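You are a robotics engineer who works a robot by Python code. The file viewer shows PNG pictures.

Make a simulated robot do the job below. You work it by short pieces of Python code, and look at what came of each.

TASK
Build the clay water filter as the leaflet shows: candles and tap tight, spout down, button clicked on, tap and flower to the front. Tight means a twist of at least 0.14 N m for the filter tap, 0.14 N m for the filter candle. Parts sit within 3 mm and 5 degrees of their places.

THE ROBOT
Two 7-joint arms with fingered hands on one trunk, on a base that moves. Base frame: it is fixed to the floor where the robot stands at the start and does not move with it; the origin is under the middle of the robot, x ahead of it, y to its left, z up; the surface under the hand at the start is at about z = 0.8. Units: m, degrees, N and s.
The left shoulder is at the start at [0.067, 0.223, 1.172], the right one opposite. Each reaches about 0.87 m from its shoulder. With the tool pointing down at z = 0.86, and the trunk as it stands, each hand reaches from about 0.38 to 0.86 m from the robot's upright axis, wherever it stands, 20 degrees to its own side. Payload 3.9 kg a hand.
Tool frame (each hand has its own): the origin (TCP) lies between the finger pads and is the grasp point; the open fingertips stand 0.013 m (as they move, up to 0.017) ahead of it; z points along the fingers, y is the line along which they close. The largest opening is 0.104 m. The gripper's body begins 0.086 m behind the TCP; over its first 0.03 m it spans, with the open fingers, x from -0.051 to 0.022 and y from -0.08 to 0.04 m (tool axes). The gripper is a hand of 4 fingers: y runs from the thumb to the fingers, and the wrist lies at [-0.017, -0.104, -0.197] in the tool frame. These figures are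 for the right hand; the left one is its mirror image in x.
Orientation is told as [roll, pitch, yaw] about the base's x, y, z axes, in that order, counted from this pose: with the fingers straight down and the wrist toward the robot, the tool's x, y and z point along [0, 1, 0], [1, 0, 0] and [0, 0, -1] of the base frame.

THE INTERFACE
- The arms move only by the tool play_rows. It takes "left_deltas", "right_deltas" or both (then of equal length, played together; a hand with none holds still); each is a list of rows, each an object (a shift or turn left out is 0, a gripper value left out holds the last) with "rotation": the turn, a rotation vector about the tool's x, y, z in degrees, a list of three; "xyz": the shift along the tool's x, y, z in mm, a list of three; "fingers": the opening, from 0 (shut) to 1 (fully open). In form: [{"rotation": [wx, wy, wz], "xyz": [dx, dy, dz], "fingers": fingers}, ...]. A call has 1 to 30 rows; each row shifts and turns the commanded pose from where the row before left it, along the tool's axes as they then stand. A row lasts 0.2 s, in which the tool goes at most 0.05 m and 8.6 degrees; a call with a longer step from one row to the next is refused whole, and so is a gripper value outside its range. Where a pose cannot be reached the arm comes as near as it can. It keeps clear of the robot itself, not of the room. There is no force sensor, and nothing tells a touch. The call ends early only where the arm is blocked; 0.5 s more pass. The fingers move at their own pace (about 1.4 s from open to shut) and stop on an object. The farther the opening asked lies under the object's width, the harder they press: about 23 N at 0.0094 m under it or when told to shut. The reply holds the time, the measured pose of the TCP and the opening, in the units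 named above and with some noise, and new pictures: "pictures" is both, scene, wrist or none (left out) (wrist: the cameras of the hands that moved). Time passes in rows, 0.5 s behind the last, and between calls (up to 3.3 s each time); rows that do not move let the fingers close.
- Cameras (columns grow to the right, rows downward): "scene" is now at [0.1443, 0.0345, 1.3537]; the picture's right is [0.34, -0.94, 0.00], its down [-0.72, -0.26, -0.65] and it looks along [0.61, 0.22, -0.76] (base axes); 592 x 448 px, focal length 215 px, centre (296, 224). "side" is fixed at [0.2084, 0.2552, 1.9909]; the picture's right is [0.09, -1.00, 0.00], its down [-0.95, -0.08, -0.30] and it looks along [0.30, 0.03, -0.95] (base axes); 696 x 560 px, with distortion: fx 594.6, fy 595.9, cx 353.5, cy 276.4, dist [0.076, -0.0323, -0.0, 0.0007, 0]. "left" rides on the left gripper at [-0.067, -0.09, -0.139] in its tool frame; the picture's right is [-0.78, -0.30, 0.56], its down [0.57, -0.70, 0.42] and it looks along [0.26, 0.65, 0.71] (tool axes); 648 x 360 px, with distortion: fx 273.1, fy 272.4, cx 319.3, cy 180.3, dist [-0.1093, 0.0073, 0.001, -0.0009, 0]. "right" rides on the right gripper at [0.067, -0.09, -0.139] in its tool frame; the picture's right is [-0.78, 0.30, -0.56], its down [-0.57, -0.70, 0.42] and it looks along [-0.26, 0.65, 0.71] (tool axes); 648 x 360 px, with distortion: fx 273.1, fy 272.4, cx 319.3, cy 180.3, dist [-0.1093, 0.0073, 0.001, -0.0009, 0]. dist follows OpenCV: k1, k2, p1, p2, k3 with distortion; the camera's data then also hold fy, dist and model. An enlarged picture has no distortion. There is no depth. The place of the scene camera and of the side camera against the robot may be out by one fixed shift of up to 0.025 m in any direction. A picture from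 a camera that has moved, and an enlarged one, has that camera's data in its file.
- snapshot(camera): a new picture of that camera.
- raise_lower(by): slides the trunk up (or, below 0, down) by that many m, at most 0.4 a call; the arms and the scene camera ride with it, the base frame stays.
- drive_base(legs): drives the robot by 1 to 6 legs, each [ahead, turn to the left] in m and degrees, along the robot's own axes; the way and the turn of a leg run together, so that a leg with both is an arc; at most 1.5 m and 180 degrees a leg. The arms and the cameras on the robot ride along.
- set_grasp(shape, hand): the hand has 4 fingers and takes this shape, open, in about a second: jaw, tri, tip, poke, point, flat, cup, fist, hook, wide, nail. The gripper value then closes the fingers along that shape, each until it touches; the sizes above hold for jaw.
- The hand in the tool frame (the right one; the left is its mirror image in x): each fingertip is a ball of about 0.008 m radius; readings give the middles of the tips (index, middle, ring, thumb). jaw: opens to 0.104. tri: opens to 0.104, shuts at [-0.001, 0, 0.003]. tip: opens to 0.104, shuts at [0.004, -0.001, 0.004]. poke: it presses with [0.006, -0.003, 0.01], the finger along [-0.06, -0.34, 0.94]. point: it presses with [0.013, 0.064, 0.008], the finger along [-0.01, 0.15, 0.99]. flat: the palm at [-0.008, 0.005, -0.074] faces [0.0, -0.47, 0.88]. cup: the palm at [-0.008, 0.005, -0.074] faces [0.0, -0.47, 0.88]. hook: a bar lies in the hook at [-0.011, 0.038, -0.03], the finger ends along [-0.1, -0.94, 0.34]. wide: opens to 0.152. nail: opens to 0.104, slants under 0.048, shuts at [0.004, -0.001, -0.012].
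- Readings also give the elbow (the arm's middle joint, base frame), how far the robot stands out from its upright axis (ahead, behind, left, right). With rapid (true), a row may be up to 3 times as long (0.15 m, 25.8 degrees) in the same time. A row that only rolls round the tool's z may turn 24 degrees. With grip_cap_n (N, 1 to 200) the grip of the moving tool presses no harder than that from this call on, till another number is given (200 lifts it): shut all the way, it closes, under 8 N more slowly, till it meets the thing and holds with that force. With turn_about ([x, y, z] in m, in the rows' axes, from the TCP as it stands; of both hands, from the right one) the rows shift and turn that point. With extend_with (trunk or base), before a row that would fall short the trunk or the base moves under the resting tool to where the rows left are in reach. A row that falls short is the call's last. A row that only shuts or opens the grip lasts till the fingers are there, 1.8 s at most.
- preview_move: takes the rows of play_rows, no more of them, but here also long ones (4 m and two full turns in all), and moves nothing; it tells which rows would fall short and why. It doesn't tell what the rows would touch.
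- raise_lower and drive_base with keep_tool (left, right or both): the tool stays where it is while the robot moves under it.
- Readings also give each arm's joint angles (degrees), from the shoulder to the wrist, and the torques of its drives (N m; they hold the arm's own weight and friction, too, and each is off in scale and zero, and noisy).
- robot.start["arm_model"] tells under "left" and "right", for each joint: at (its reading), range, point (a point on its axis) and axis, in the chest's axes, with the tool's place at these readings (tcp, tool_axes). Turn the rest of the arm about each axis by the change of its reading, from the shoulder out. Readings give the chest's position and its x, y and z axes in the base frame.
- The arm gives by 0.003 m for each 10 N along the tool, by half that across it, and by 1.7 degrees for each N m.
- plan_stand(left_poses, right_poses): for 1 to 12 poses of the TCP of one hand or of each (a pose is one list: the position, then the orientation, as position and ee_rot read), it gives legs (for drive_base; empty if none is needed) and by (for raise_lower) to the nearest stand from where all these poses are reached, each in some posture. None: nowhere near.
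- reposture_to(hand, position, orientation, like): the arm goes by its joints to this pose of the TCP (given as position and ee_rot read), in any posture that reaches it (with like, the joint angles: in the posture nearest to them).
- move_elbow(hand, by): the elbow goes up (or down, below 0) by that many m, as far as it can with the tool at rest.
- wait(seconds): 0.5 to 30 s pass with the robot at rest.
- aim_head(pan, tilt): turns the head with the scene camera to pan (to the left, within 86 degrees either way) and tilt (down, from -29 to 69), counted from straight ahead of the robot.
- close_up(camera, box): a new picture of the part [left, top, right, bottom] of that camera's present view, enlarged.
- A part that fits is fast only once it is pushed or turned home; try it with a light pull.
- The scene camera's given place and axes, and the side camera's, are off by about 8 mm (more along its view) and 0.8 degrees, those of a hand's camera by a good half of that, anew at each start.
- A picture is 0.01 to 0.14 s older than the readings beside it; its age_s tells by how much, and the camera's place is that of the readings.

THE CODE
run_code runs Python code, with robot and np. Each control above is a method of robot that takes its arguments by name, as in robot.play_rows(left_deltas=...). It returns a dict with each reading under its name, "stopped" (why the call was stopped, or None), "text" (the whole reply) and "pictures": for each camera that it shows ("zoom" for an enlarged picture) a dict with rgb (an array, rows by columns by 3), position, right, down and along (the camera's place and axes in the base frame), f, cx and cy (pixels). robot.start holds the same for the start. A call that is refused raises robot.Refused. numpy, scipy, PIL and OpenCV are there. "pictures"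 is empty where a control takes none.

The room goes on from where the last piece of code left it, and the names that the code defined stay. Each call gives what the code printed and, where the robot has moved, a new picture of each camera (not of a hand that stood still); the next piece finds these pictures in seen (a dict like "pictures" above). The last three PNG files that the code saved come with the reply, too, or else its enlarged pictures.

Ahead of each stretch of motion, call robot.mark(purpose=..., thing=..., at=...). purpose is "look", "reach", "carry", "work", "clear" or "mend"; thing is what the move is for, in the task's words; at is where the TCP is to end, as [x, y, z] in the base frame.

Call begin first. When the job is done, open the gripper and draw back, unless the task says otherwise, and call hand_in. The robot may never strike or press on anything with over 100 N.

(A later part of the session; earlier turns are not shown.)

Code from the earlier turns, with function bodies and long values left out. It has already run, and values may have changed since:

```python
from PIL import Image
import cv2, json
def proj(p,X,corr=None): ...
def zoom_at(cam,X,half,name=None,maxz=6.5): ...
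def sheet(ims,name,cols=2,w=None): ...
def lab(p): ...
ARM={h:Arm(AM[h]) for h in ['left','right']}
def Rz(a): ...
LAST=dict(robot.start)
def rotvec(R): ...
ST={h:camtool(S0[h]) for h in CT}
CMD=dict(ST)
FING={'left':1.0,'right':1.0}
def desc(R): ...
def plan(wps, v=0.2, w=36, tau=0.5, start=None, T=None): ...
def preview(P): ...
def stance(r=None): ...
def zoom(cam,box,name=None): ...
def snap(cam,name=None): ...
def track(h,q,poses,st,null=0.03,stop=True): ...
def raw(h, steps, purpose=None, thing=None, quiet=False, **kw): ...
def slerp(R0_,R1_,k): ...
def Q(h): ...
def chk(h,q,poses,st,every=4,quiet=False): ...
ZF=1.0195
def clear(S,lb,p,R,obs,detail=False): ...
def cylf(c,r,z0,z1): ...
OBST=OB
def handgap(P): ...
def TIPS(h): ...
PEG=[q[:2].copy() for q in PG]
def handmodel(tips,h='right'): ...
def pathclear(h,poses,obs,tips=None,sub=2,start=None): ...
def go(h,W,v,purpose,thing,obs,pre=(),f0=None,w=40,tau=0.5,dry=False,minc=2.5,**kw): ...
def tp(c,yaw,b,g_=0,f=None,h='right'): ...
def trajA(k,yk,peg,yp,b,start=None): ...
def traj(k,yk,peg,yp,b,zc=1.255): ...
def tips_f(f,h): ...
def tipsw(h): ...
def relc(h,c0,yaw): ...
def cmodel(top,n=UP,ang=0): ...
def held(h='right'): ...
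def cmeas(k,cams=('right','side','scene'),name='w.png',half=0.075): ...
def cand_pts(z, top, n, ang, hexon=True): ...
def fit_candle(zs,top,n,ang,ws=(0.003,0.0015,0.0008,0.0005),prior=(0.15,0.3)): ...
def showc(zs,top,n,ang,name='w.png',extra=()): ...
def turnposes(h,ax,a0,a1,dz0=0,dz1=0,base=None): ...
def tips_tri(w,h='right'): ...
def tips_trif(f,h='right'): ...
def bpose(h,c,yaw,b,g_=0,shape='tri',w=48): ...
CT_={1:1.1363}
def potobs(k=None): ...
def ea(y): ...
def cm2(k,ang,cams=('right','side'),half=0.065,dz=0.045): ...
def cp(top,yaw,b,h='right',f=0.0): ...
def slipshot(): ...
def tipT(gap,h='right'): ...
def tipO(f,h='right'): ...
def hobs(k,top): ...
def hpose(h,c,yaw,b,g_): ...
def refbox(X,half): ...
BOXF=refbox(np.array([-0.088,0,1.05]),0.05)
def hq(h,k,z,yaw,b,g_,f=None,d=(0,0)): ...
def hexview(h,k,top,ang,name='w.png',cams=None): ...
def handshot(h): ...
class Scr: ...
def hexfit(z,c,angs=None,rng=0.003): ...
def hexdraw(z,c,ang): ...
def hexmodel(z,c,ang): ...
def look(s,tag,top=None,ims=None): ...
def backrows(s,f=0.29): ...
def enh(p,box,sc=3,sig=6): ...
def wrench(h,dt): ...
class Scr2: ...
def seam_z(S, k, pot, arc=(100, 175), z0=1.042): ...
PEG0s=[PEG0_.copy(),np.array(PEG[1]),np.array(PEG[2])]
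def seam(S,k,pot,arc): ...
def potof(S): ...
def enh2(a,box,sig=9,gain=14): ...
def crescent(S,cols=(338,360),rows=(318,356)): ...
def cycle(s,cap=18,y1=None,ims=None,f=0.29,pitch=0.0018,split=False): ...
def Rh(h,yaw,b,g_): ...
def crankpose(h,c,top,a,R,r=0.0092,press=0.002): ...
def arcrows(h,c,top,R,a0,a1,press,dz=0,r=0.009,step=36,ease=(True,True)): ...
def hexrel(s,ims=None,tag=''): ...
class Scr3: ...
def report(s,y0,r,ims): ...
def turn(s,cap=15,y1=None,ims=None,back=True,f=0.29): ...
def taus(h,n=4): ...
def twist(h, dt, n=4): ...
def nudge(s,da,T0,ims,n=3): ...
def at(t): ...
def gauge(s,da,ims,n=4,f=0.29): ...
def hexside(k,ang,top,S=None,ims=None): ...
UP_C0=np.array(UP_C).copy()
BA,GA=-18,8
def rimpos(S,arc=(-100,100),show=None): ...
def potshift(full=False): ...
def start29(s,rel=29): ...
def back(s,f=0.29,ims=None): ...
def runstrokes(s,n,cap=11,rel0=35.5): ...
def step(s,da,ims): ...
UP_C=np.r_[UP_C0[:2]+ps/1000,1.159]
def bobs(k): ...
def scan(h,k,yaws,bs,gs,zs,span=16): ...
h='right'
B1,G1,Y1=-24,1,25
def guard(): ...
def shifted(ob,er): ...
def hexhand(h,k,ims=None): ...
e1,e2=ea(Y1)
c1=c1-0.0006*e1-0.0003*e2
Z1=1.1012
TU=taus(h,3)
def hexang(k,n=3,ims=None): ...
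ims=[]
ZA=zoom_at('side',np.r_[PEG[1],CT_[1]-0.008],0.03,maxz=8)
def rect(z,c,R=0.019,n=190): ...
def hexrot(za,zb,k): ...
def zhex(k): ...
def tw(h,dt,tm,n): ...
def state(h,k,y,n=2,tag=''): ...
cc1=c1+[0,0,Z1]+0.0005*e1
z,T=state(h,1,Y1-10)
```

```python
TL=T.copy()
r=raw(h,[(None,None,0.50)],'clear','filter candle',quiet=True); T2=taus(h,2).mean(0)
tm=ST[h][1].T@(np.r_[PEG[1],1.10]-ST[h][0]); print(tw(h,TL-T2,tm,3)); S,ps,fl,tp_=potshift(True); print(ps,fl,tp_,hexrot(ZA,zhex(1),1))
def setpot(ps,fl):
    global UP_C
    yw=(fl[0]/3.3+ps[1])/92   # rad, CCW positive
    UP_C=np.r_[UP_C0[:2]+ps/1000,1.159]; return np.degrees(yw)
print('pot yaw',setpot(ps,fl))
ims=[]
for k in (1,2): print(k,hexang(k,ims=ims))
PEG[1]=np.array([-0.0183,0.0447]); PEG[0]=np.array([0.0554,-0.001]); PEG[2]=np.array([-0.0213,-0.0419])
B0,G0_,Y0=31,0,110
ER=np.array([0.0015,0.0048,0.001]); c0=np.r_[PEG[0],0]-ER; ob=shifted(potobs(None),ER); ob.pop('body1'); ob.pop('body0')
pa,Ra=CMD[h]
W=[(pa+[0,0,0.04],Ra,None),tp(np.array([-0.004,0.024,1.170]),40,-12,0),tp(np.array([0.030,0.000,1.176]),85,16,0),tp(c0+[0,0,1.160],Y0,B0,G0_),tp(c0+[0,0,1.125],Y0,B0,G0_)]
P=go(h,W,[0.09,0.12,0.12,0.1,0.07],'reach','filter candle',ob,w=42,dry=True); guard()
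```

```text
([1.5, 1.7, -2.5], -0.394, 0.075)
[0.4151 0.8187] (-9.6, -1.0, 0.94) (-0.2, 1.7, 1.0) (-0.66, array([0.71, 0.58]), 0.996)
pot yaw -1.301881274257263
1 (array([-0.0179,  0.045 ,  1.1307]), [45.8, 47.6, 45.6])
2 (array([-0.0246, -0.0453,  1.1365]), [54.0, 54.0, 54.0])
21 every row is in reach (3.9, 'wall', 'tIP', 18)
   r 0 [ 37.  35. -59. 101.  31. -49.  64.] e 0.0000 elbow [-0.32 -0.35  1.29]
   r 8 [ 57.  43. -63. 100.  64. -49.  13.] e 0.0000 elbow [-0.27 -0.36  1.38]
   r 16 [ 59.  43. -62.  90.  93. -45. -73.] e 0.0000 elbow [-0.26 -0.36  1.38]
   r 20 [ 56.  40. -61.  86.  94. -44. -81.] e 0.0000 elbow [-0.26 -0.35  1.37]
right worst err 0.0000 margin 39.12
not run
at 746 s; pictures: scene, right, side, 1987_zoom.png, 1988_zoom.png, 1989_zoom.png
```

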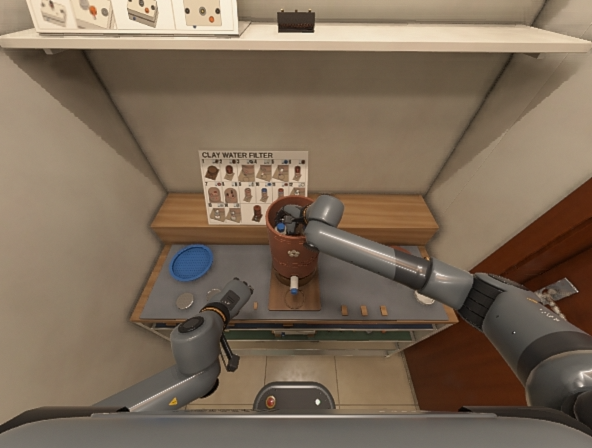

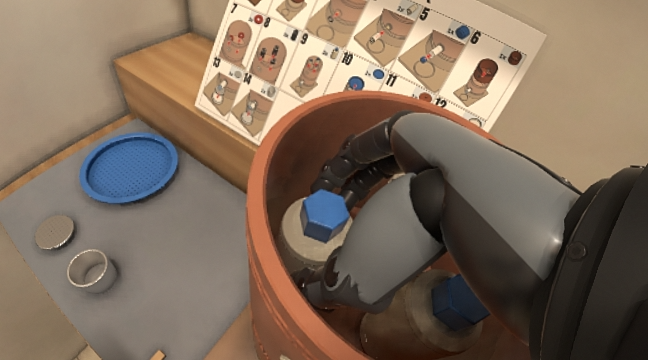

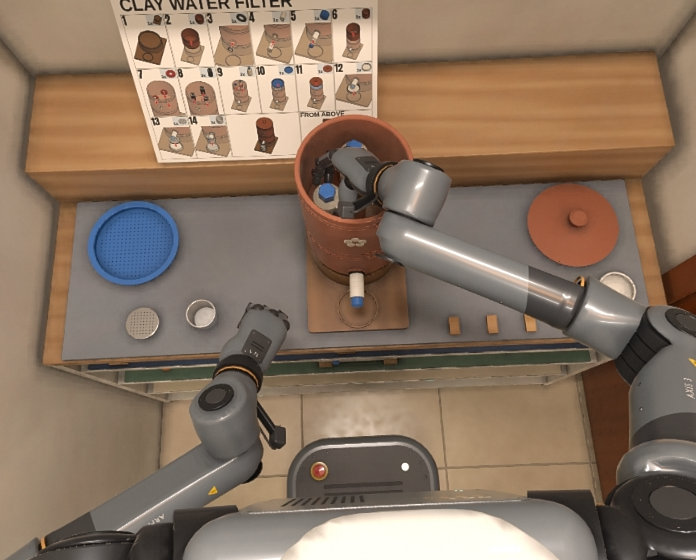

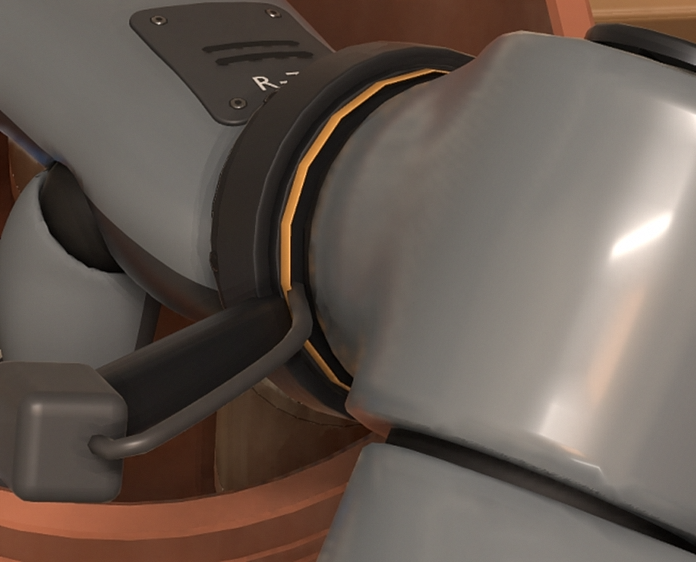

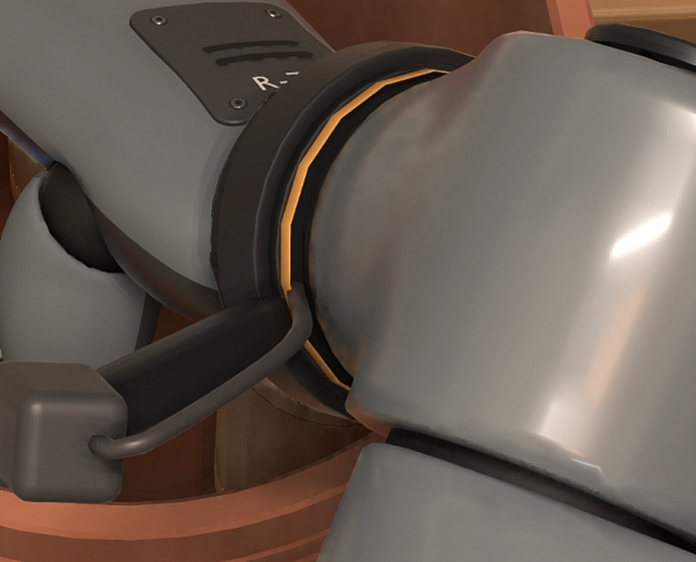

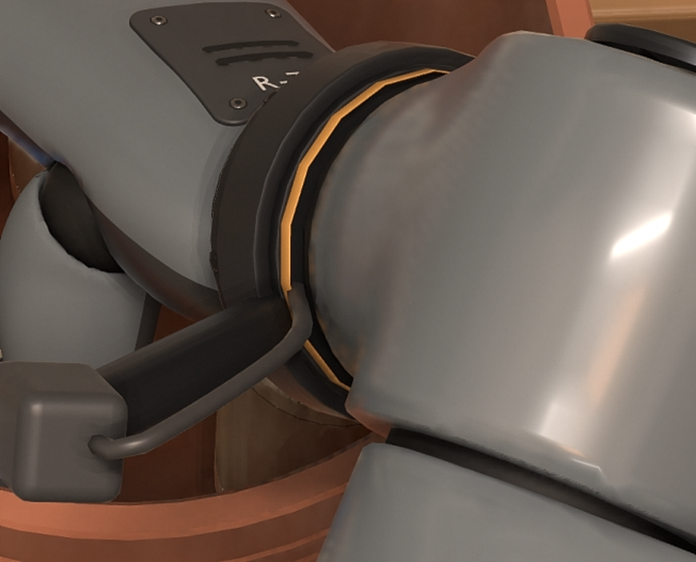

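```python
o=scan('right',0,range(98,114,2),range(26,38,2),(-4,-2,0,2,4),(1.1015,),span=10)
for x in o[:4]: print([ (round(float(a),4) if not isinstance(a,tuple) else (float(a[0]),a[1],a[2])) for a in x])
_,Y0,B0,G0_,_,_,_=o[0]
ER0=np.array([0.0032,0.0037,0.0022]); c0=np.r_[PEG[0],0]-ER0; ob=shifted(potobs(None),ER0); ob.pop('body1'); ob.pop('body0')
W=[(pa+[0,0,0.04],Ra,None),tp(np.array([-0.004,0.024,1.170]),40,-12,0),tp(np.array([0.028,0.000,1.174]),82,16,0),tp(c0+[-0.002,0,1.158],Y0,B0,G0_),tp(c0+[0,0,1.125],Y0,B0,G0_)]
P=go(h,W,[0.09,0.12,0.12,0.1,0.07],'reach','filter candle',ob,w=42,minc=3.0); guard()
relc(h,np.r_[PEG[0],1.1015],Y0)
ims=[]; c,an,sc_=hexhand(h,0,ims); print('hand',c,an,sc_); relc(h,np.r_[c[:2],1.1015],Y0)
for k in (0,2): print('side',k,hexang(k,ims=ims))
print(potshift(True)[1:]); ims.append(Image.fromarray(zoom_at('side',np.r_[PEG[0],1.13],0.07)['rgb'])); sheet(ims,'w.png')
```

```text
[7.3, 104.0, 36.0, -4.0, 1.1015, (7.3, 'wall', 'ttip'), (8.2, 'wall', 'mDIP')]
[7.2, 104.0, 34.0, -4.0, 1.1015, (7.2, 'wall', 'tIP'), (7.7, 'wall', 'mDIP')]
[7.2, 104.0, 34.0, -2.0, 1.1015, (7.2, 'wall', 'ttip'), (7.3, 'wall', 'mDIP')]
[7.0, 102.0, 36.0, -4.0, 1.1015, (8.1, 'wall', 'ttip'), (7.0, 'wall', 'mDIP')]
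20 every row is in reach (6.6, 'wall', 'ttip', 19)
right worst err 0.0000 margin 39.13
t 751.3 stopped None chest z 1.4664
   right joints allow a turn about the tool's z of [80.0, -230.0]
  right [ 0.0518 -0.0013  1.1258] z [ 0.554  0.212 -0.805] y [-0.257  0.963  0.077] open 0.0522 | err mm [2.  3.5 0.5] deg [-0.02 -0.08 -0.14]
     q [53.9, 44.8, -65.4, 92.7, 88.4, -31.1, -72.3] elbow [-0.273 -0.368  1.363] tau [19.44, 3.79, 8.36, 3.59, -0.65, 0.48, 0.16]
[[10.8, 32.9, 3.6], [-10.9, 33.7, 2.6], [-29.8, -7.3, -54.5], [0.0, -34.9, 2.2]]
    i along 34.0 across 10.7 up 17.6  radial 35.6
    m along 34.0 across -6.3 up 31.2  radial 34.6
    r along -11.6 across 11.4 up 85.1  radial 16.2
    t along -34.0 across 1.6 up 19.8  radial 34.1
hand [ 0.0549 -0.0007  1.1319] 55.92710835698489 0.6952932297963463
    i along 33.6 across 10.2 up 17.6  radial 35.1
    m along 33.6 across -6.7 up 31.2  radial 34.2
    r along -12.0 across 11.0 up 85.1  radial 16.3
    t along -34.5 across 1.2 up 19.8  radial 34.5
side 0 (array([ 0.0519, -0.0038,  1.1309]), [54.0, 54.0, 54.0])
side 2 (array([-0.0212, -0.0419,  1.1365]), [23.6, 23.6, 23.8])
(array([0.4382, 0.8114]), (-9.6, -1.2, 0.95), (-0.1, 1.7, 1.0))
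at 751 s; pictures: scene, right, side, w.png
```

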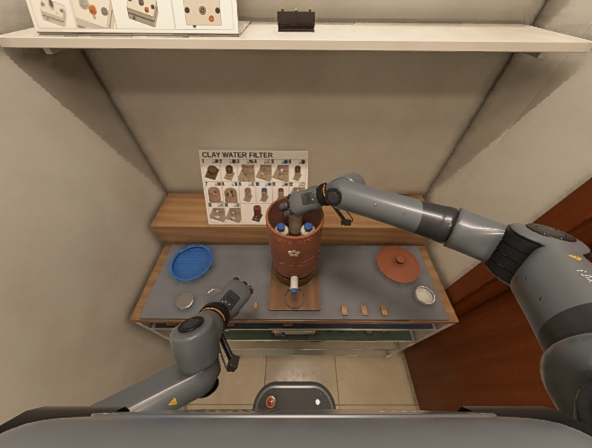

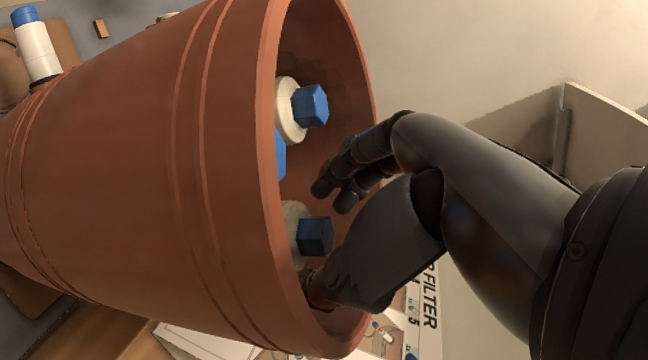

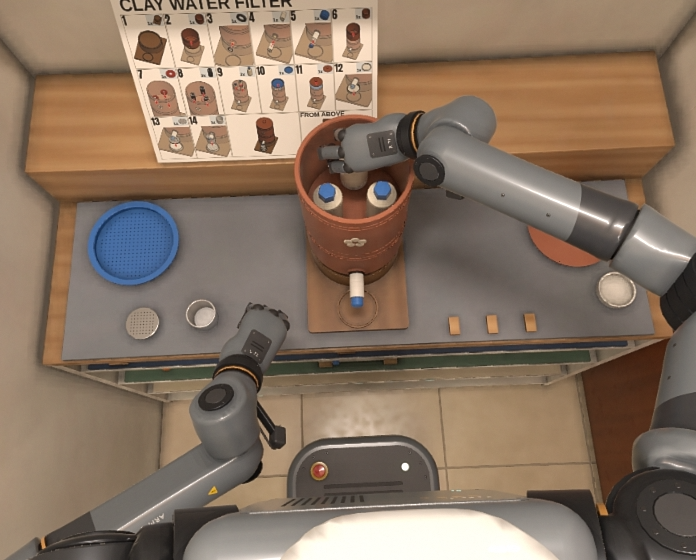

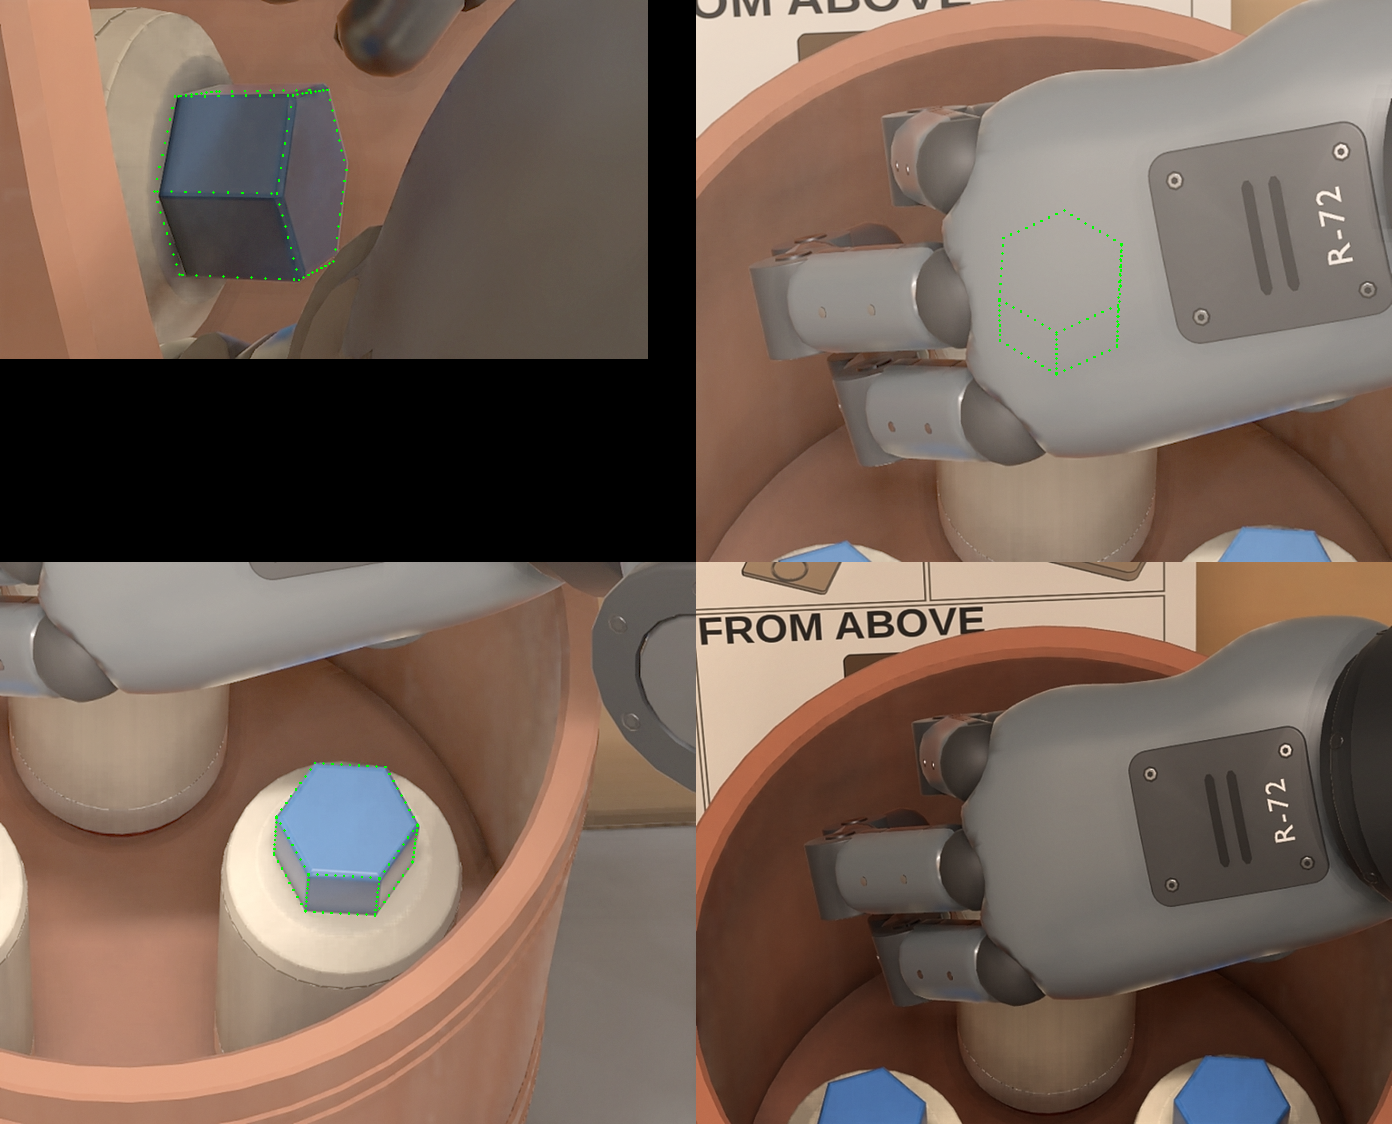

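```python
e1,e2=ea(Y0); ER0=ST[h][0]-CMD[h][0]; c0=c0-0.0014*e2+0.0002*e1
So,lo=handmodel(TIPS(h),h); ob=bobs(0); zerr=tipsw(h)[[0,1],2].mean()*0.5+tipsw(h)[3,2]*0.5-1.125; print(zerr)
for z in (1.1015,1.099,1.097):
    for y in (Y0,Y0-10):
        p_,R_=tp(c0+[0,0,z-zerr],y,B0,G0_)[:2]; print(z,y,[(k,)+tuple(map(str,clear(So,lo,p_+ER0,R_,{k:f},True)[::2])) for k,f in ob.items()])
```

```text
-0.0013857640579857389
1.1015 104 [('wall', '7.4', 'ttip'), ('body1', '7.4', 'iPIP'), ('hex1', '6.3', 'iPIP'), ('body2', '28.8', 'tMCP'), ('hex2', '23.0', 'thenar'), ('ownhex', '11.4', 'ttip')]
1.1015 94 [('wall', '7.0', 'mDIP'), ('body1', '12.2', 'iPIP'), ('hex1', '10.7', 'i1'), ('body2', '22.9', 'tMCP'), ('hex2', '15.8', 'thenar'), ('ownhex', '11.4', 'ttip')]
1.099 104 [('wall', '7.4', 'ttip'), ('body1', '5.3', 'iPIP'), ('hex1', '6.3', 'iPIP'), ('body2', '27.5', 'tMCP'), ('hex2', '21.2', 'thenar'), ('ownhex', '9.2', 'rDIP')]
1.099 94 [('wall', '7.0', 'mDIP'), ('body1', '10.9', 'iPIP'), ('hex1', '9.5', 'i1'), ('body2', '21.4', 'tMCP'), ('hex2', '13.9', 'thenar'), ('ownhex', '9.2', 'rDIP')]
1.097 104 [('wall', '7.4', 'ttip'), ('body1', '3.8', 'iPIP'), ('hex1', '6.3', 'iPIP'), ('body2', '26.5', 'thenar'), ('hex2', '19.8', 'thenar'), ('ownhex', '7.2', 'rDIP')]
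1.097 94 [('wall', '7.0', 'mDIP'), ('body1', '9.7', 'iPIP'), ('hex1', '8.6', 'i1'), ('body2', '20.2', 'tMCP'), ('hex2', '12.5', 'thenar'), ('ownhex', '7.2', 'rDIP')]
at 751 s; pictures: none, as the robot has not moved
```

```python
Z0=1.0985-zerr; Y0=103
r=raw(h,[tp(c0+[0,0,z],Y0,B0,G0_) for z in (1.120,1.111,1.103,Z0)],'reach','filter candle',quiet=True)
relc(h,np.r_[PEG[0],1.1015],Y0); print(potshift(True)[1:],(ST[h][0]-CMD[h][0])*1000)
TU=taus(h,3); print(TU.mean(0).round(2)); ims=[]; print(hexhand(h,0,ims))
def state2(h,k,y,n=2,ims=None):
    T=taus(h,n).mean(0); tm=ST[h][1].T@(np.r_[PEG[k],tipsw(h)[[0,1,3],2].mean()]-ST[h][0]); S,ps,fl,tp_=potshift(True); Tp=TIPS(h); c,an,sc_=hexhand(h,k,ims)
    print('yaw %.1f'%y,'hex %.1f'%an,'pot',ps.round(2),fl,tp_,'potyaw %.2f'%setpot(ps,fl),'\n    tw',tw(h,T-TU.mean(0),tm,n+1),'tau',T.round(2),'\n    tips',Tp[[0,1,3]].round(1).tolist(),'err',((ST[h][0]-CMD[h][0])*1000).round(1),rotvec(ST[h][1]@CMD[h][1].T).round(2))
    return T,tm
cc0=c0+[0,0,Z0]
X=(tipsw(h)-np.r_[PEG[0],0])*1000; ok=abs(X[3]@e2)<2.2 and abs((X[0]+X[1])@e1/4+X[3]@e1/2)<2
if ok:
    r=raw(h,[(None,None,0.0),(None,None,None)]+[tp(cc0-[0,0,0.0005*i],Y0-3.5*i,B0,G0_) for i in (1,2)],'work','filter candle',quiet=True,grip_cap_n=20)
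    T,tm=state2(h,0,Y0-7,ims=ims)
sheet(ims+[Image.fromarray(snap(h)['rgb'])],'w.png')
```

```text
i along 34.7 across 10.0 up -8.2  radial 36.2
    m along 34.7 across -6.9 up 5.4  radial 35.4
    r along -10.8 across 10.9 up 59.4  radial 15.4
    t along -33.3 across 1.2 up -5.9  radial 33.3
(array([0.4446, 0.8279]), (-9.6, -1.2, 0.95), (-0.1, 1.7, 1.0)) [ 1.0061  3.788  -0.1552]
[18.66  4.01  8.55  3.62 -0.66  0.58  0.08]
(array([0.0641, 0.0041, 1.1319]), np.float64(54.0), np.float64(0.0))
yaw 96.0 hex 54.0 pot [0.43 0.85] (-9.8, -1.2, 0.96) (-0.3, 1.7, 1.0) potyaw -1.32 
    tw ([0.8, 1.3, -0.7], -0.243, 0.096) tau [18.49  3.26  8.66  3.68 -0.68  0.69  0.24] 
    tips [[9.2, 25.3, 4.2], [-10.3, 26.2, 2.8], [-3.5, -29.0, 3.1]] err [ 1.6  3.5 -0. ] [0.23 0.15 0.31]
at 757 s; pictures: scene, right, side, w.png
```

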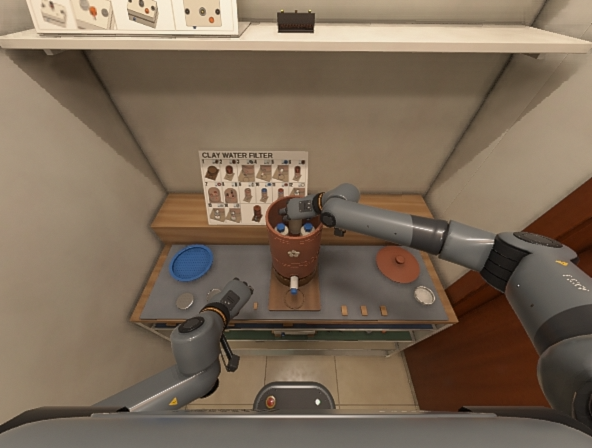

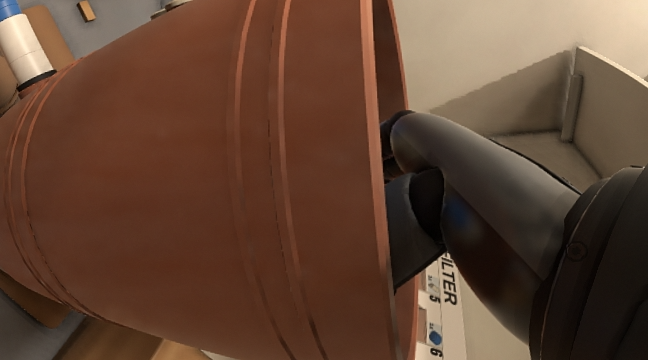

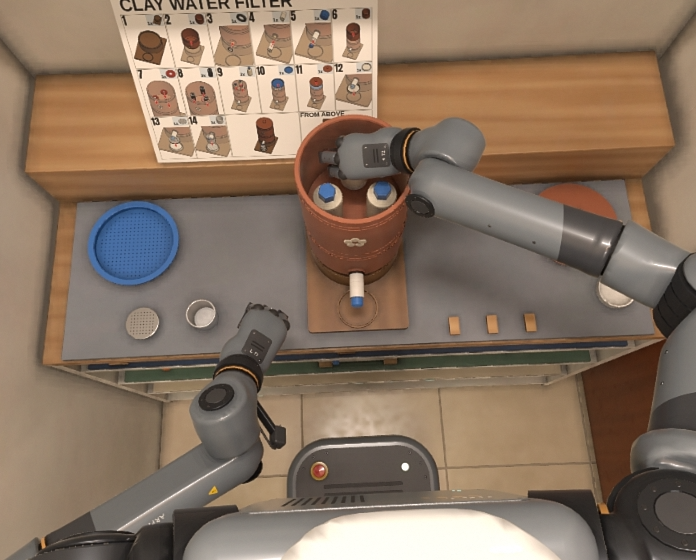

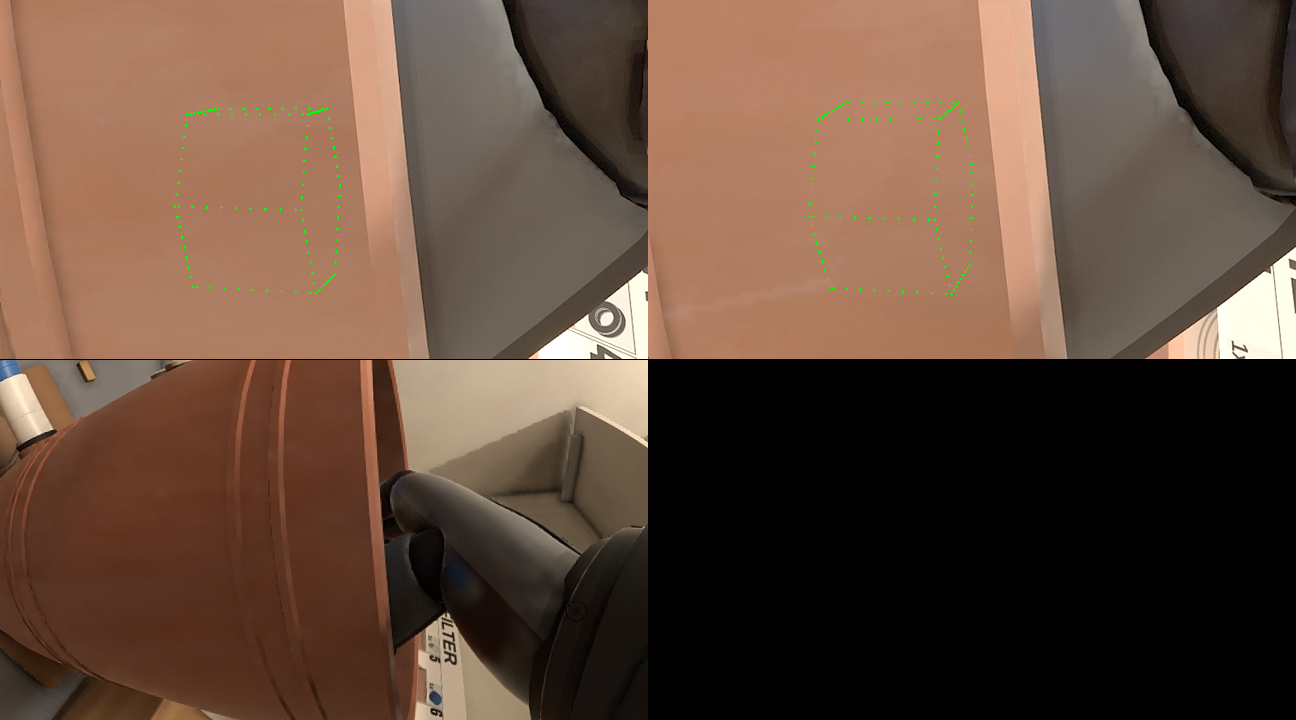

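```python
yy=Y0-7; f0_=potshift(True)[2][0]
for i in range(2):
    yy-=2.5; r=raw(h,[tp(cc0-[0,0,0.0015+0.0007*i],yy+1.2,B0,G0_),tp(cc0-[0,0,0.0018+0.0007*i],yy,B0,G0_)],'work','filter candle',quiet=True)
    T,tm=state2(h,0,yy)
    if abs(potshift(True)[2][0]-f0_)>0.9 or tw(h,T-TU.mean(0),tm,3)[1]<-0.37: break
sheet([Image.fromarray(zoom('side',BOXF)['rgb'])],'w.png')
```

```text
yaw 93.5 hex 54.0 pot [0.4  0.86] (-10.0, -1.0, 0.96) (-0.6, 1.8, 1.0) potyaw -1.35 
    tw ([-1.9, 1.3, -2.0], -0.458, 0.099) tau [16.48  2.82  7.24  4.22 -0.26  0.28  0.49] 
    tips [[9.2, 25.3, 4.2], [-10.3, 26.2, 2.8], [-1.9, -30.0, 2.7]] err [2.2 3.7 1.2] [ 0.02 -0.01  0.58]
at 758 s; pictures: scene, side, w.png
```

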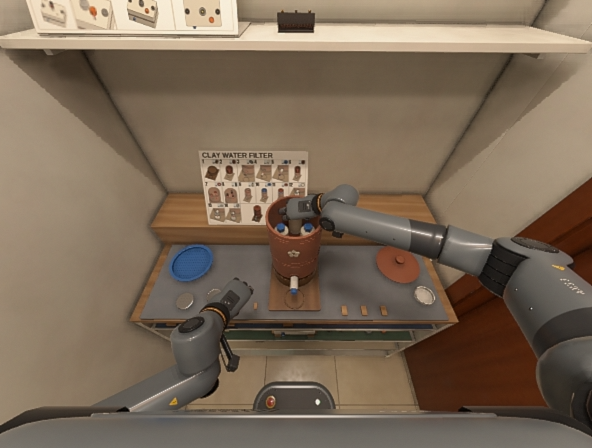

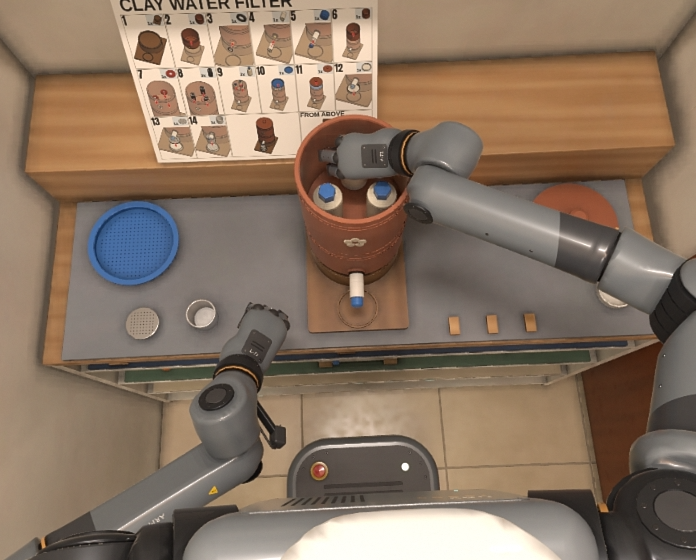

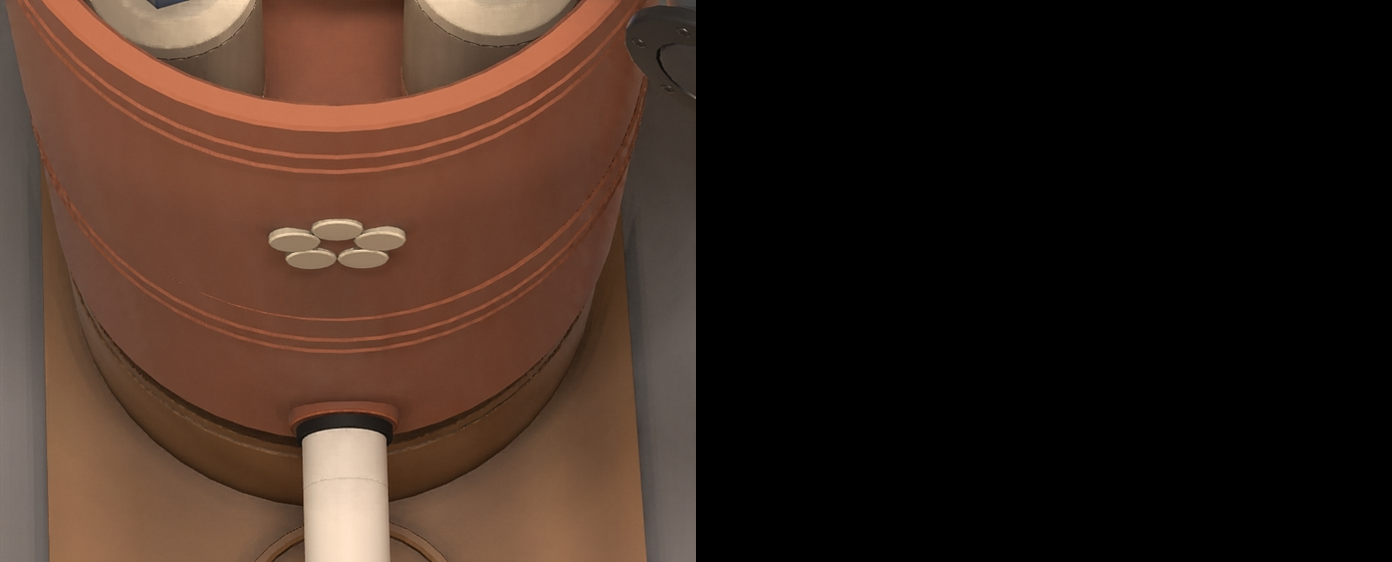

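```python
TL=T.copy(); r=raw(h,[(None,None,0.50)],'clear','filter candle',quiet=True); T2=taus(h,2).mean(0); print(tw(h,TL-T2,tm,3),rotvec(ST[h][1]@CMD[h][1].T).round(2))
S,ps,fl,tp_=potshift(True); print(ps,fl,tp_,setpot(ps,fl))
print(list(OBST)); print(CMD['left'][0],ST['left'][0],desc(CMD['left'][1]),TIPS('left').round(1).tolist())
sheet([Image.fromarray(snap('side')['rgb'])],'w.png')
```

```text
([-2.2, 0.7, -2.3], -0.494, 0.099) [ 0.12  0.06 -0.18]
[0.4043 0.8409] (-10.0, -1.1, 0.96) (-0.7, 1.8, 1.0) -1.3635203184494924
['wall', 'mat', 'stand', 'plate', 'tap', 'shelf', 'hishelf', 'leaf', 'lwall', 'rwall', 'lid', 'knob', 'tray', 'grid', 'cup', 'sieve']
[-0.2191  0.1651  1.0497] [-0.2174  0.1649  1.0489] z [ 0.34   0.301 -0.891] y [ 0.807 -0.58   0.112] [[-9.0, 24.3, 4.9], [11.6, -2.6, -46.2], [29.6, -6.2, -54.6], [0.8, -26.6, 2.6]]
at 761 s; pictures: scene, right, side, w.png
```

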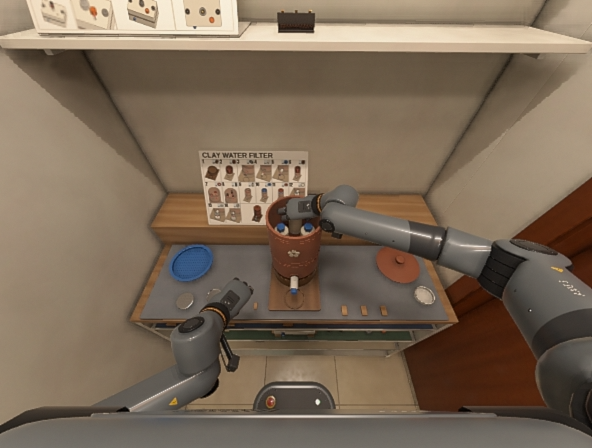

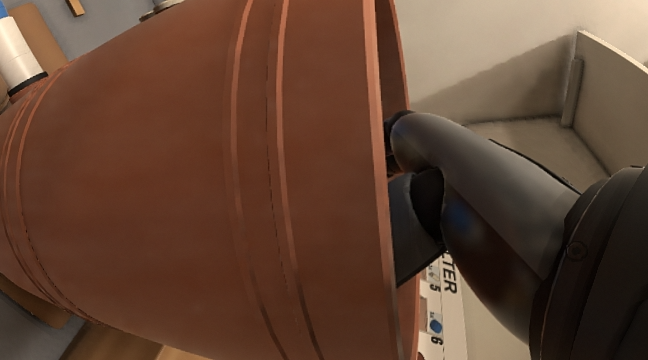

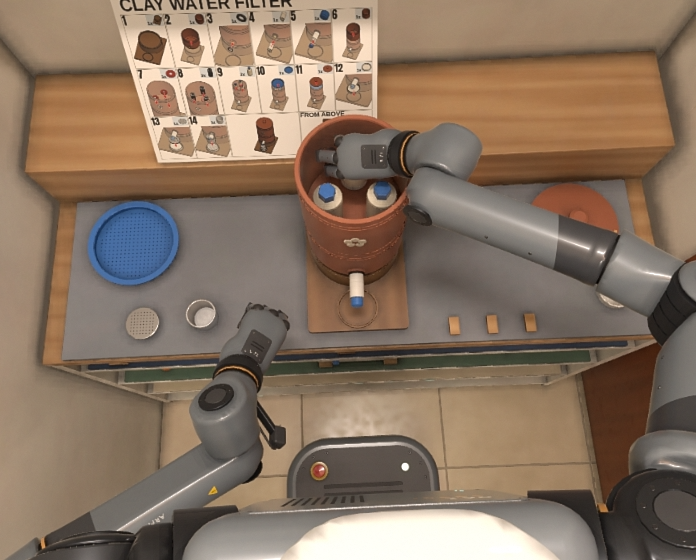

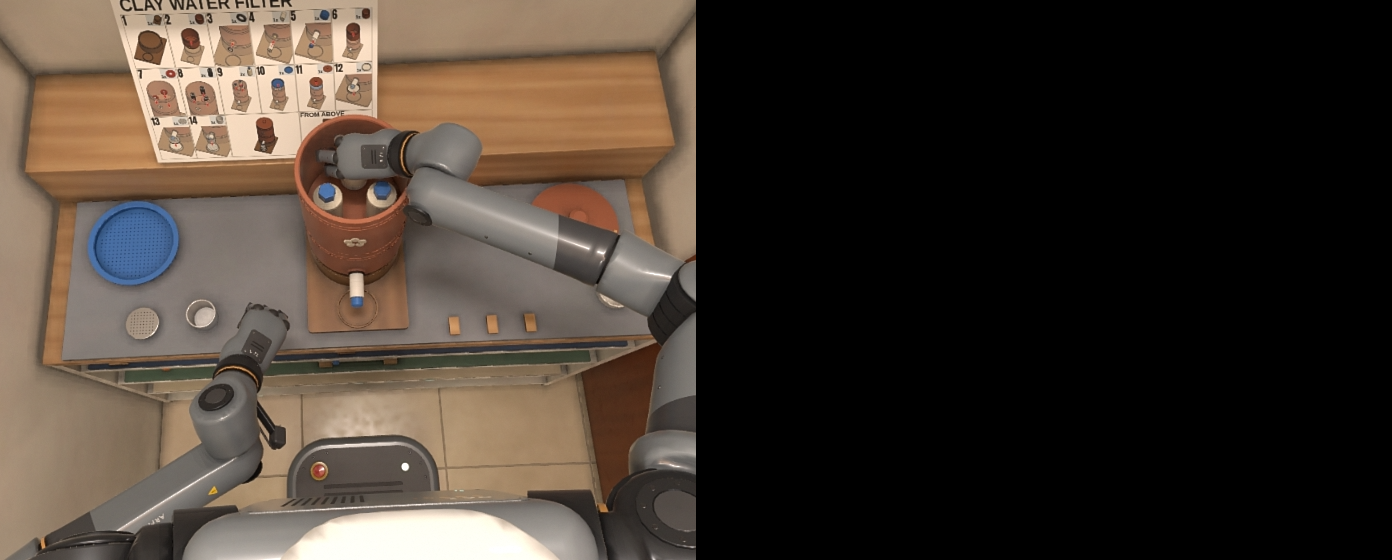

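```python
def st_(cz): s=stance(); return (s[0],s[1],s[2],cz-1.1718)
def reach(h,pose,cz,q0=None,n=12):
    q0=Q(h) if q0 is None else q0; p0_,Ra_=CMD[h]; dz=cz-LAST['chest position'][2]
    L=[(p0_+[0,0,dz]+(pose[0]-p0_-[0,0,dz])*k,slerp(Ra_,pose[1],k)) for k in np.linspace(0,1,n+1)[1:]]+[pose]*3
    o=track(h,q0,L,st_(cz),stop=False); return o[-1]
LID=np.array([0.0217,-0.4494,0.864])
for cz in (1.25,1.30,1.35):
    for yaw in (0,30,60):
        for b,g in ((0,0),(10,0),(0,-12)):
            a=reach('right',tp(LID-[0,0,0.011],yaw,b,g)[:2],cz); c=reach('right',tp(np.array([0.004,0,1.205]),yaw+30,b,g)[:2],cz)
            print(cz,yaw,b,g,'pick',np.degrees(a[0]).round(0),'%.3f'%a[1],a[2].round(2),'| place',np.degrees(c[0]).round(0),'%.3f'%c[1],c[2].round(2))
print(np.degrees(ARM['right'].rng).round(0).tolist())
```

```text
1.25 0 0 0 pick [ 15.  62. -27.  88.  50. -43.  21.] 0.000 [-0.43 -0.47  1.12] | place [ 71.  41. -42. 107.  62. -88.  40.] 0.000 [-0.23 -0.34  1.23]
1.25 0 10 0 pick [ 13.  56. -24.  90.  33. -49.  24.] 0.000 [-0.43 -0.46  1.09] | place [ 73.  37. -44. 108.  54. -94.  38.] 0.000 [-0.22 -0.32  1.23]
1.25 0 0 -12 pick [  4.  53. -15.  91.  37. -34.  19.] 0.000 [-0.47 -0.45  1.07] | place [ 61.  41. -37. 116.  48. -82.  41.] 0.000 [-0.25 -0.35  1.18]
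1.25 30 0 0 pick [ 33.  72. -48.  77. 102. -38. -35.] 0.000 [-0.39 -0.48  1.18] | place [ 78.  48. -47. 100.  88. -74.   7.] 0.000 [-0.24 -0.36  1.27]
1.25 30 10 0 pick [ 29.  75. -49.  87.  81. -30. -19.] 0.000 [-0.41 -0.49  1.18] | place [ 76.  48. -47. 106.  77. -75.   8.] 0.000 [-0.24 -0.36  1.26]
1.25 30 0 -12 pick [ 23.  72. -38.  77. 116. -32. -51.] 0.000 [-0.41 -0.49  1.17] | place [ 69.  53. -43. 108.  85. -62.   7.] 0.000 [-0.26 -0.39  1.24]
1.25 60 0 0 pick [ 44.  60. -46.  51. 116. -66. -79.] 0.000 [-0.33 -0.44  1.17] | place [ 84.  44. -50.  84. 111. -80. -31.] 0.000 [-0.23 -0.33  1.29]
1.25 60 10 0 pick [ 37.  69. -47.  68. 115. -51. -78.] 0.000 [-0.37 -0.47  1.18] | place [ 81.  49. -49.  95. 104. -73. -30.] 0.000 [-0.24 -0.35  1.29]
1.25 60 0 -12 pick [ 42.  56. -35.  39. 121. -72. -91.] 0.000 [-0.33 -0.43  1.15] | place [ 77.  48. -44.  87. 115. -73. -35.] 0.000 [-0.24 -0.36  1.27]
1.3 0 0 0 pick [ 15.  55. -28.  81.  47. -39.  18.] 0.000 [-0.43 -0.45  1.14] | place [ 64.  39. -43. 109.  55. -86.  40.] 0.000 [-0.24 -0.34  1.24]
1.3 0 10 0 pick [ 13.  49. -25.  82.  29. -45.  21.] 0.000 [-0.43 -0.43  1.11] | place [ 65.  35. -45. 110.  47. -92.  37.] 0.000 [-0.23 -0.32  1.24]
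1.3 0 0 -12 pick [  5.  47. -16.  84.  36. -29.  15.] 0.000 [-0.46 -0.43  1.1 ] | place [ 54.  38. -39. 118.  41. -80.  39.] 0.000 [-0.26 -0.35  1.19]
1.3 30 0 0 pick [ 33.  65. -49.  69. 103. -36. -41.] 0.000 [-0.38 -0.47  1.2 ] | place [ 72.  48. -48. 103.  84. -71.   7.] 0.000 [-0.24 -0.36  1.29]
1.3 30 10 0 pick [ 28.  68. -51.  80.  81. -26. -23.] 0.000 [-0.4  -0.48  1.21] | place [ 70.  47. -49. 109.  72. -72.   9.] 0.000 [-0.24 -0.36  1.28]
1.3 30 0 -12 pick [ 23.  64. -36.  68. 116. -33. -59.] 0.000 [-0.4  -0.47  1.18] | place [ 64.  53. -45. 111.  81. -58.   6.] 0.000 [-0.27 -0.39  1.27]
1.3 60 0 0 pick [ 47.  50. -45.  34. 114. -67. -88.] 0.000 [-0.3  -0.41  1.2 ] | place [ 79.  45. -52.  87. 108. -76. -33.] 0.000 [-0.23 -0.34  1.32]
1.3 60 10 0 pick [ 36.  61. -46.  58. 114. -51. -84.] 0.000 [-0.36 -0.45  1.2 ] | place [ 77.  49. -52.  98. 100. -69. -31.] 0.000 [-0.24 -0.36  1.31]
1.3 60 0 -12 pick [  48.   41.   -7.   15.   90.  -79. -103.] 0.008 [-0.31 -0.39  1.17] | place [ 72.  48. -46.  90. 113. -69. -38.] 0.000 [-0.24 -0.36  1.29]
1.35 0 0 0 pick [ 16.  49. -30.  71.  46. -34.  13.] 0.000 [-0.41 -0.43  1.17] | place [ 58.  37. -44. 110.  49. -83.  39.] 0.000 [-0.25 -0.34  1.26]
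1.35 0 10 0 pick [ 14.  43. -24.  73.  25. -39.  18.] 0.000 [-0.42 -0.41  1.14] | place [ 58.  33. -46. 110.  39. -90.  36.] 0.000 [-0.25 -0.32  1.25]
1.35 0 0 -12 pick [  7.  42. -18.  74.  37. -24.   9.] 0.000 [-0.45 -0.41  1.13] | place [ 46.  35. -40. 117.  34. -77.  37.] 0.000 [-0.28 -0.35  1.21]
1.35 30 0 0 pick [ 33.  57. -48.  57. 105. -36. -50.] 0.000 [-0.36 -0.44  1.22] | place [ 67.  47. -50. 104.  79. -67.   6.] 0.000 [-0.25 -0.37  1.32]
1.35 30 10 0 pick [ 29.  62. -53.  70.  85. -23. -31.] 0.000 [-0.38 -0.46  1.23] | place [ 64.  46. -50. 110.  66. -69.   8.] 0.000 [-0.25 -0.37  1.3 ]
1.35 30 0 -12 pick [ 25.  54. -33.  56. 116. -36. -69.] 0.000 [-0.38 -0.44  1.2 ] | place [ 58.  52. -47. 111.  76. -54.   5.] 0.000 [-0.28 -0.4   1.29]
1.35 60 0 0 pick [ 39.  42. -22.  33.  92. -69. -89.] 0.020 [-0.27 -0.35  1.24] | place [ 75.  44. -54.  89. 105. -72. -34.] 0.000 [-0.23 -0.34  1.35]
1.35 60 10 0 pick [ 38.  51. -44.  43. 114. -52. -93.] 0.000 [-0.33 -0.42  1.22] | place [ 72.  49. -54.  99.  97. -65. -32.] 0.000 [-0.25 -0.37  1.34]
1.35 60 0 -12 pick [  56.   37.   -7.    4.   90.  -77. -115.] 0.039 [-0.33 -0.39  1.19] | place [ 68.  47. -49.  91. 112. -65. -41.] 0.000 [-0.25 -0.37  1.32]
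[[-66.0, 170.0], [-23.0, 147.0], [-147.0, 147.0], [2.0, 144.0], [-164.0, 164.0], [-115.0, 115.0], [-172.0, 172.0]]
at 761 s; pictures: none, as the robot has not moved
```

```python
c,an=hexang(2,3); PEG[2]=c[:2]; ANG2=np.mean(an); print(c,an); PEG0s[2]=PEG[2]-ps/1000
ERL=ST['left'][0]-CMD['left'][0]; y2=ANG2+1; c2=np.r_[PEG[2],0]-ERL
pa,Ra=CMD['right']
WR=[(pa+[-0.002,0,0.05],Ra),(pa+[-0.004,-0.005,0.095],Ra),tp(np.array([0.03,-0.13,1.215]),65,22,0)[:2],tp(np.array([-0.005,-0.29,1.21]),32,12,0)[:2],tp(np.array([-0.02,-0.38,1.20]),15,6,0)[:2],(None,None)]
pl,Rl=CMD['left']
WL=[(pl+[0.002,0,0.04],slerp(Rl,hpose('left',c2,-35,18,3)[1],0.7)),hpose('left',np.array([-0.205,0.16,1.14]),-30,14,3),hpose('left',np.array([-0.16,0.125,1.21]),-12,2,5),hpose('left',np.array([-0.075,0.025,1.205]),10,-11,7),hpose('left',c2+[-0.002,0.002,1.18],y2,BA,GA),hpose('left',c2+[0,0,1.147],y2,BA,GA)]
sv=FING['left']; FING['left']=0.29
P=plan({'left':WL,'right':WR},v=[0.09,0.12,0.22,0.22,0.16,0.07],w=40); FING['left']=sv
P['left']=[(q[0],q[1],0.29) for q in P['left']]
ob={**hobs(2,CT_[2]),'tap':OBST['tap'],'ownhex':cylf(PEG[2],0.0125,ZF,CT_[2])}
print(len(P['left']),preview(P),handgap(P),pathclear('left',P['left'],shifted(ob,ERL)),pathclear('right',P['right'],shifted({**bobs(0),'hishelf':OBST['hishelf'],'leaf':OBST['leaf']},ST['right'][0]-CMD['right'][0])))
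ql=chk('left',Q('left'),P['left'],stance(),every=6); chk('right',Q('right'),P['right'],stance(),every=6)
chk('left',ql,[hpose('left',c2+[0,0,1.128],y,BA,GA) for y in np.linspace(y2,y2-68,9)],stance(),every=4); guard()
```

```text
[-0.0212 -0.0418  1.1365] [24.1, 24.3, 23.7]
22 every row is in reach (182, 14) (5.5, 'wall', 'ttip', 21) (7.0, 'wall', 'mDIP', 0)
   l 0 [-16.  55. -52. 131. -32. -52.  40.] e 0.0000 elbow [-0.57  0.44  1.29]
   l 6 [ -8.  46. -41. 142.  -6. -81.  37.] e 0.0297 elbow [-0.53  0.42  1.25]
   l 12 [  15.   16.  -37.  129.   -3. -108.   54.] e 0.0000 elbow [-0.41  0.28  1.2 ]
   l 18 [  27.   -2.  -38.   97.  -11. -100.   86.] e 0.0000 elbow [-0.37  0.18  1.22]
   l 21 [ 26.  -1. -39.  95. -11. -96.  88.] e 0.0000 elbow [-0.37  0.18  1.22]
left worst err 0.0297 margin 1.72
   r 0 [ 49.  43. -68.  93.  62. -25. -46.] e 0.0000 elbow [-0.29 -0.37  1.34]
   r 6 [ 52.  51. -62. 105.  62. -35. -36.] e 0.0000 elbow [-0.29 -0.4   1.38]
   r 12 [ 40.  73. -49. 118.  56. -48.   5.] e 0.0000 elbow [-0.37 -0.48  1.42]
   r 18 [ 23.  92. -40. 116.  61. -40.  28.] e 0.0000 elbow [-0.45 -0.51  1.48]
   r 21 [ 23.  92. -39. 116.  61. -40.  29.] e 0.0000 elbow [-0.45 -0.51  1.48]
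right worst err 0.0000 margin 24.47
   l 0 [ 25.  -1. -40.  93. -11. -94.  89.] e 0.0000 elbow [-0.37  0.19  1.21]
   l 4 [ 27.  10. -39.  98.  12. -82.  59.] e 0.0000 elbow [-0.36  0.24  1.22]
   l 8 [ 35.  17. -37.  93.  40. -77.  26.] e 0.0000 elbow [-0.32  0.26  1.25]
left worst err 0.0000 margin 21.17
at 761 s; pictures: scene, side, 2054_zoom.png, 2055_zoom.png, 2056_zoom.png
```

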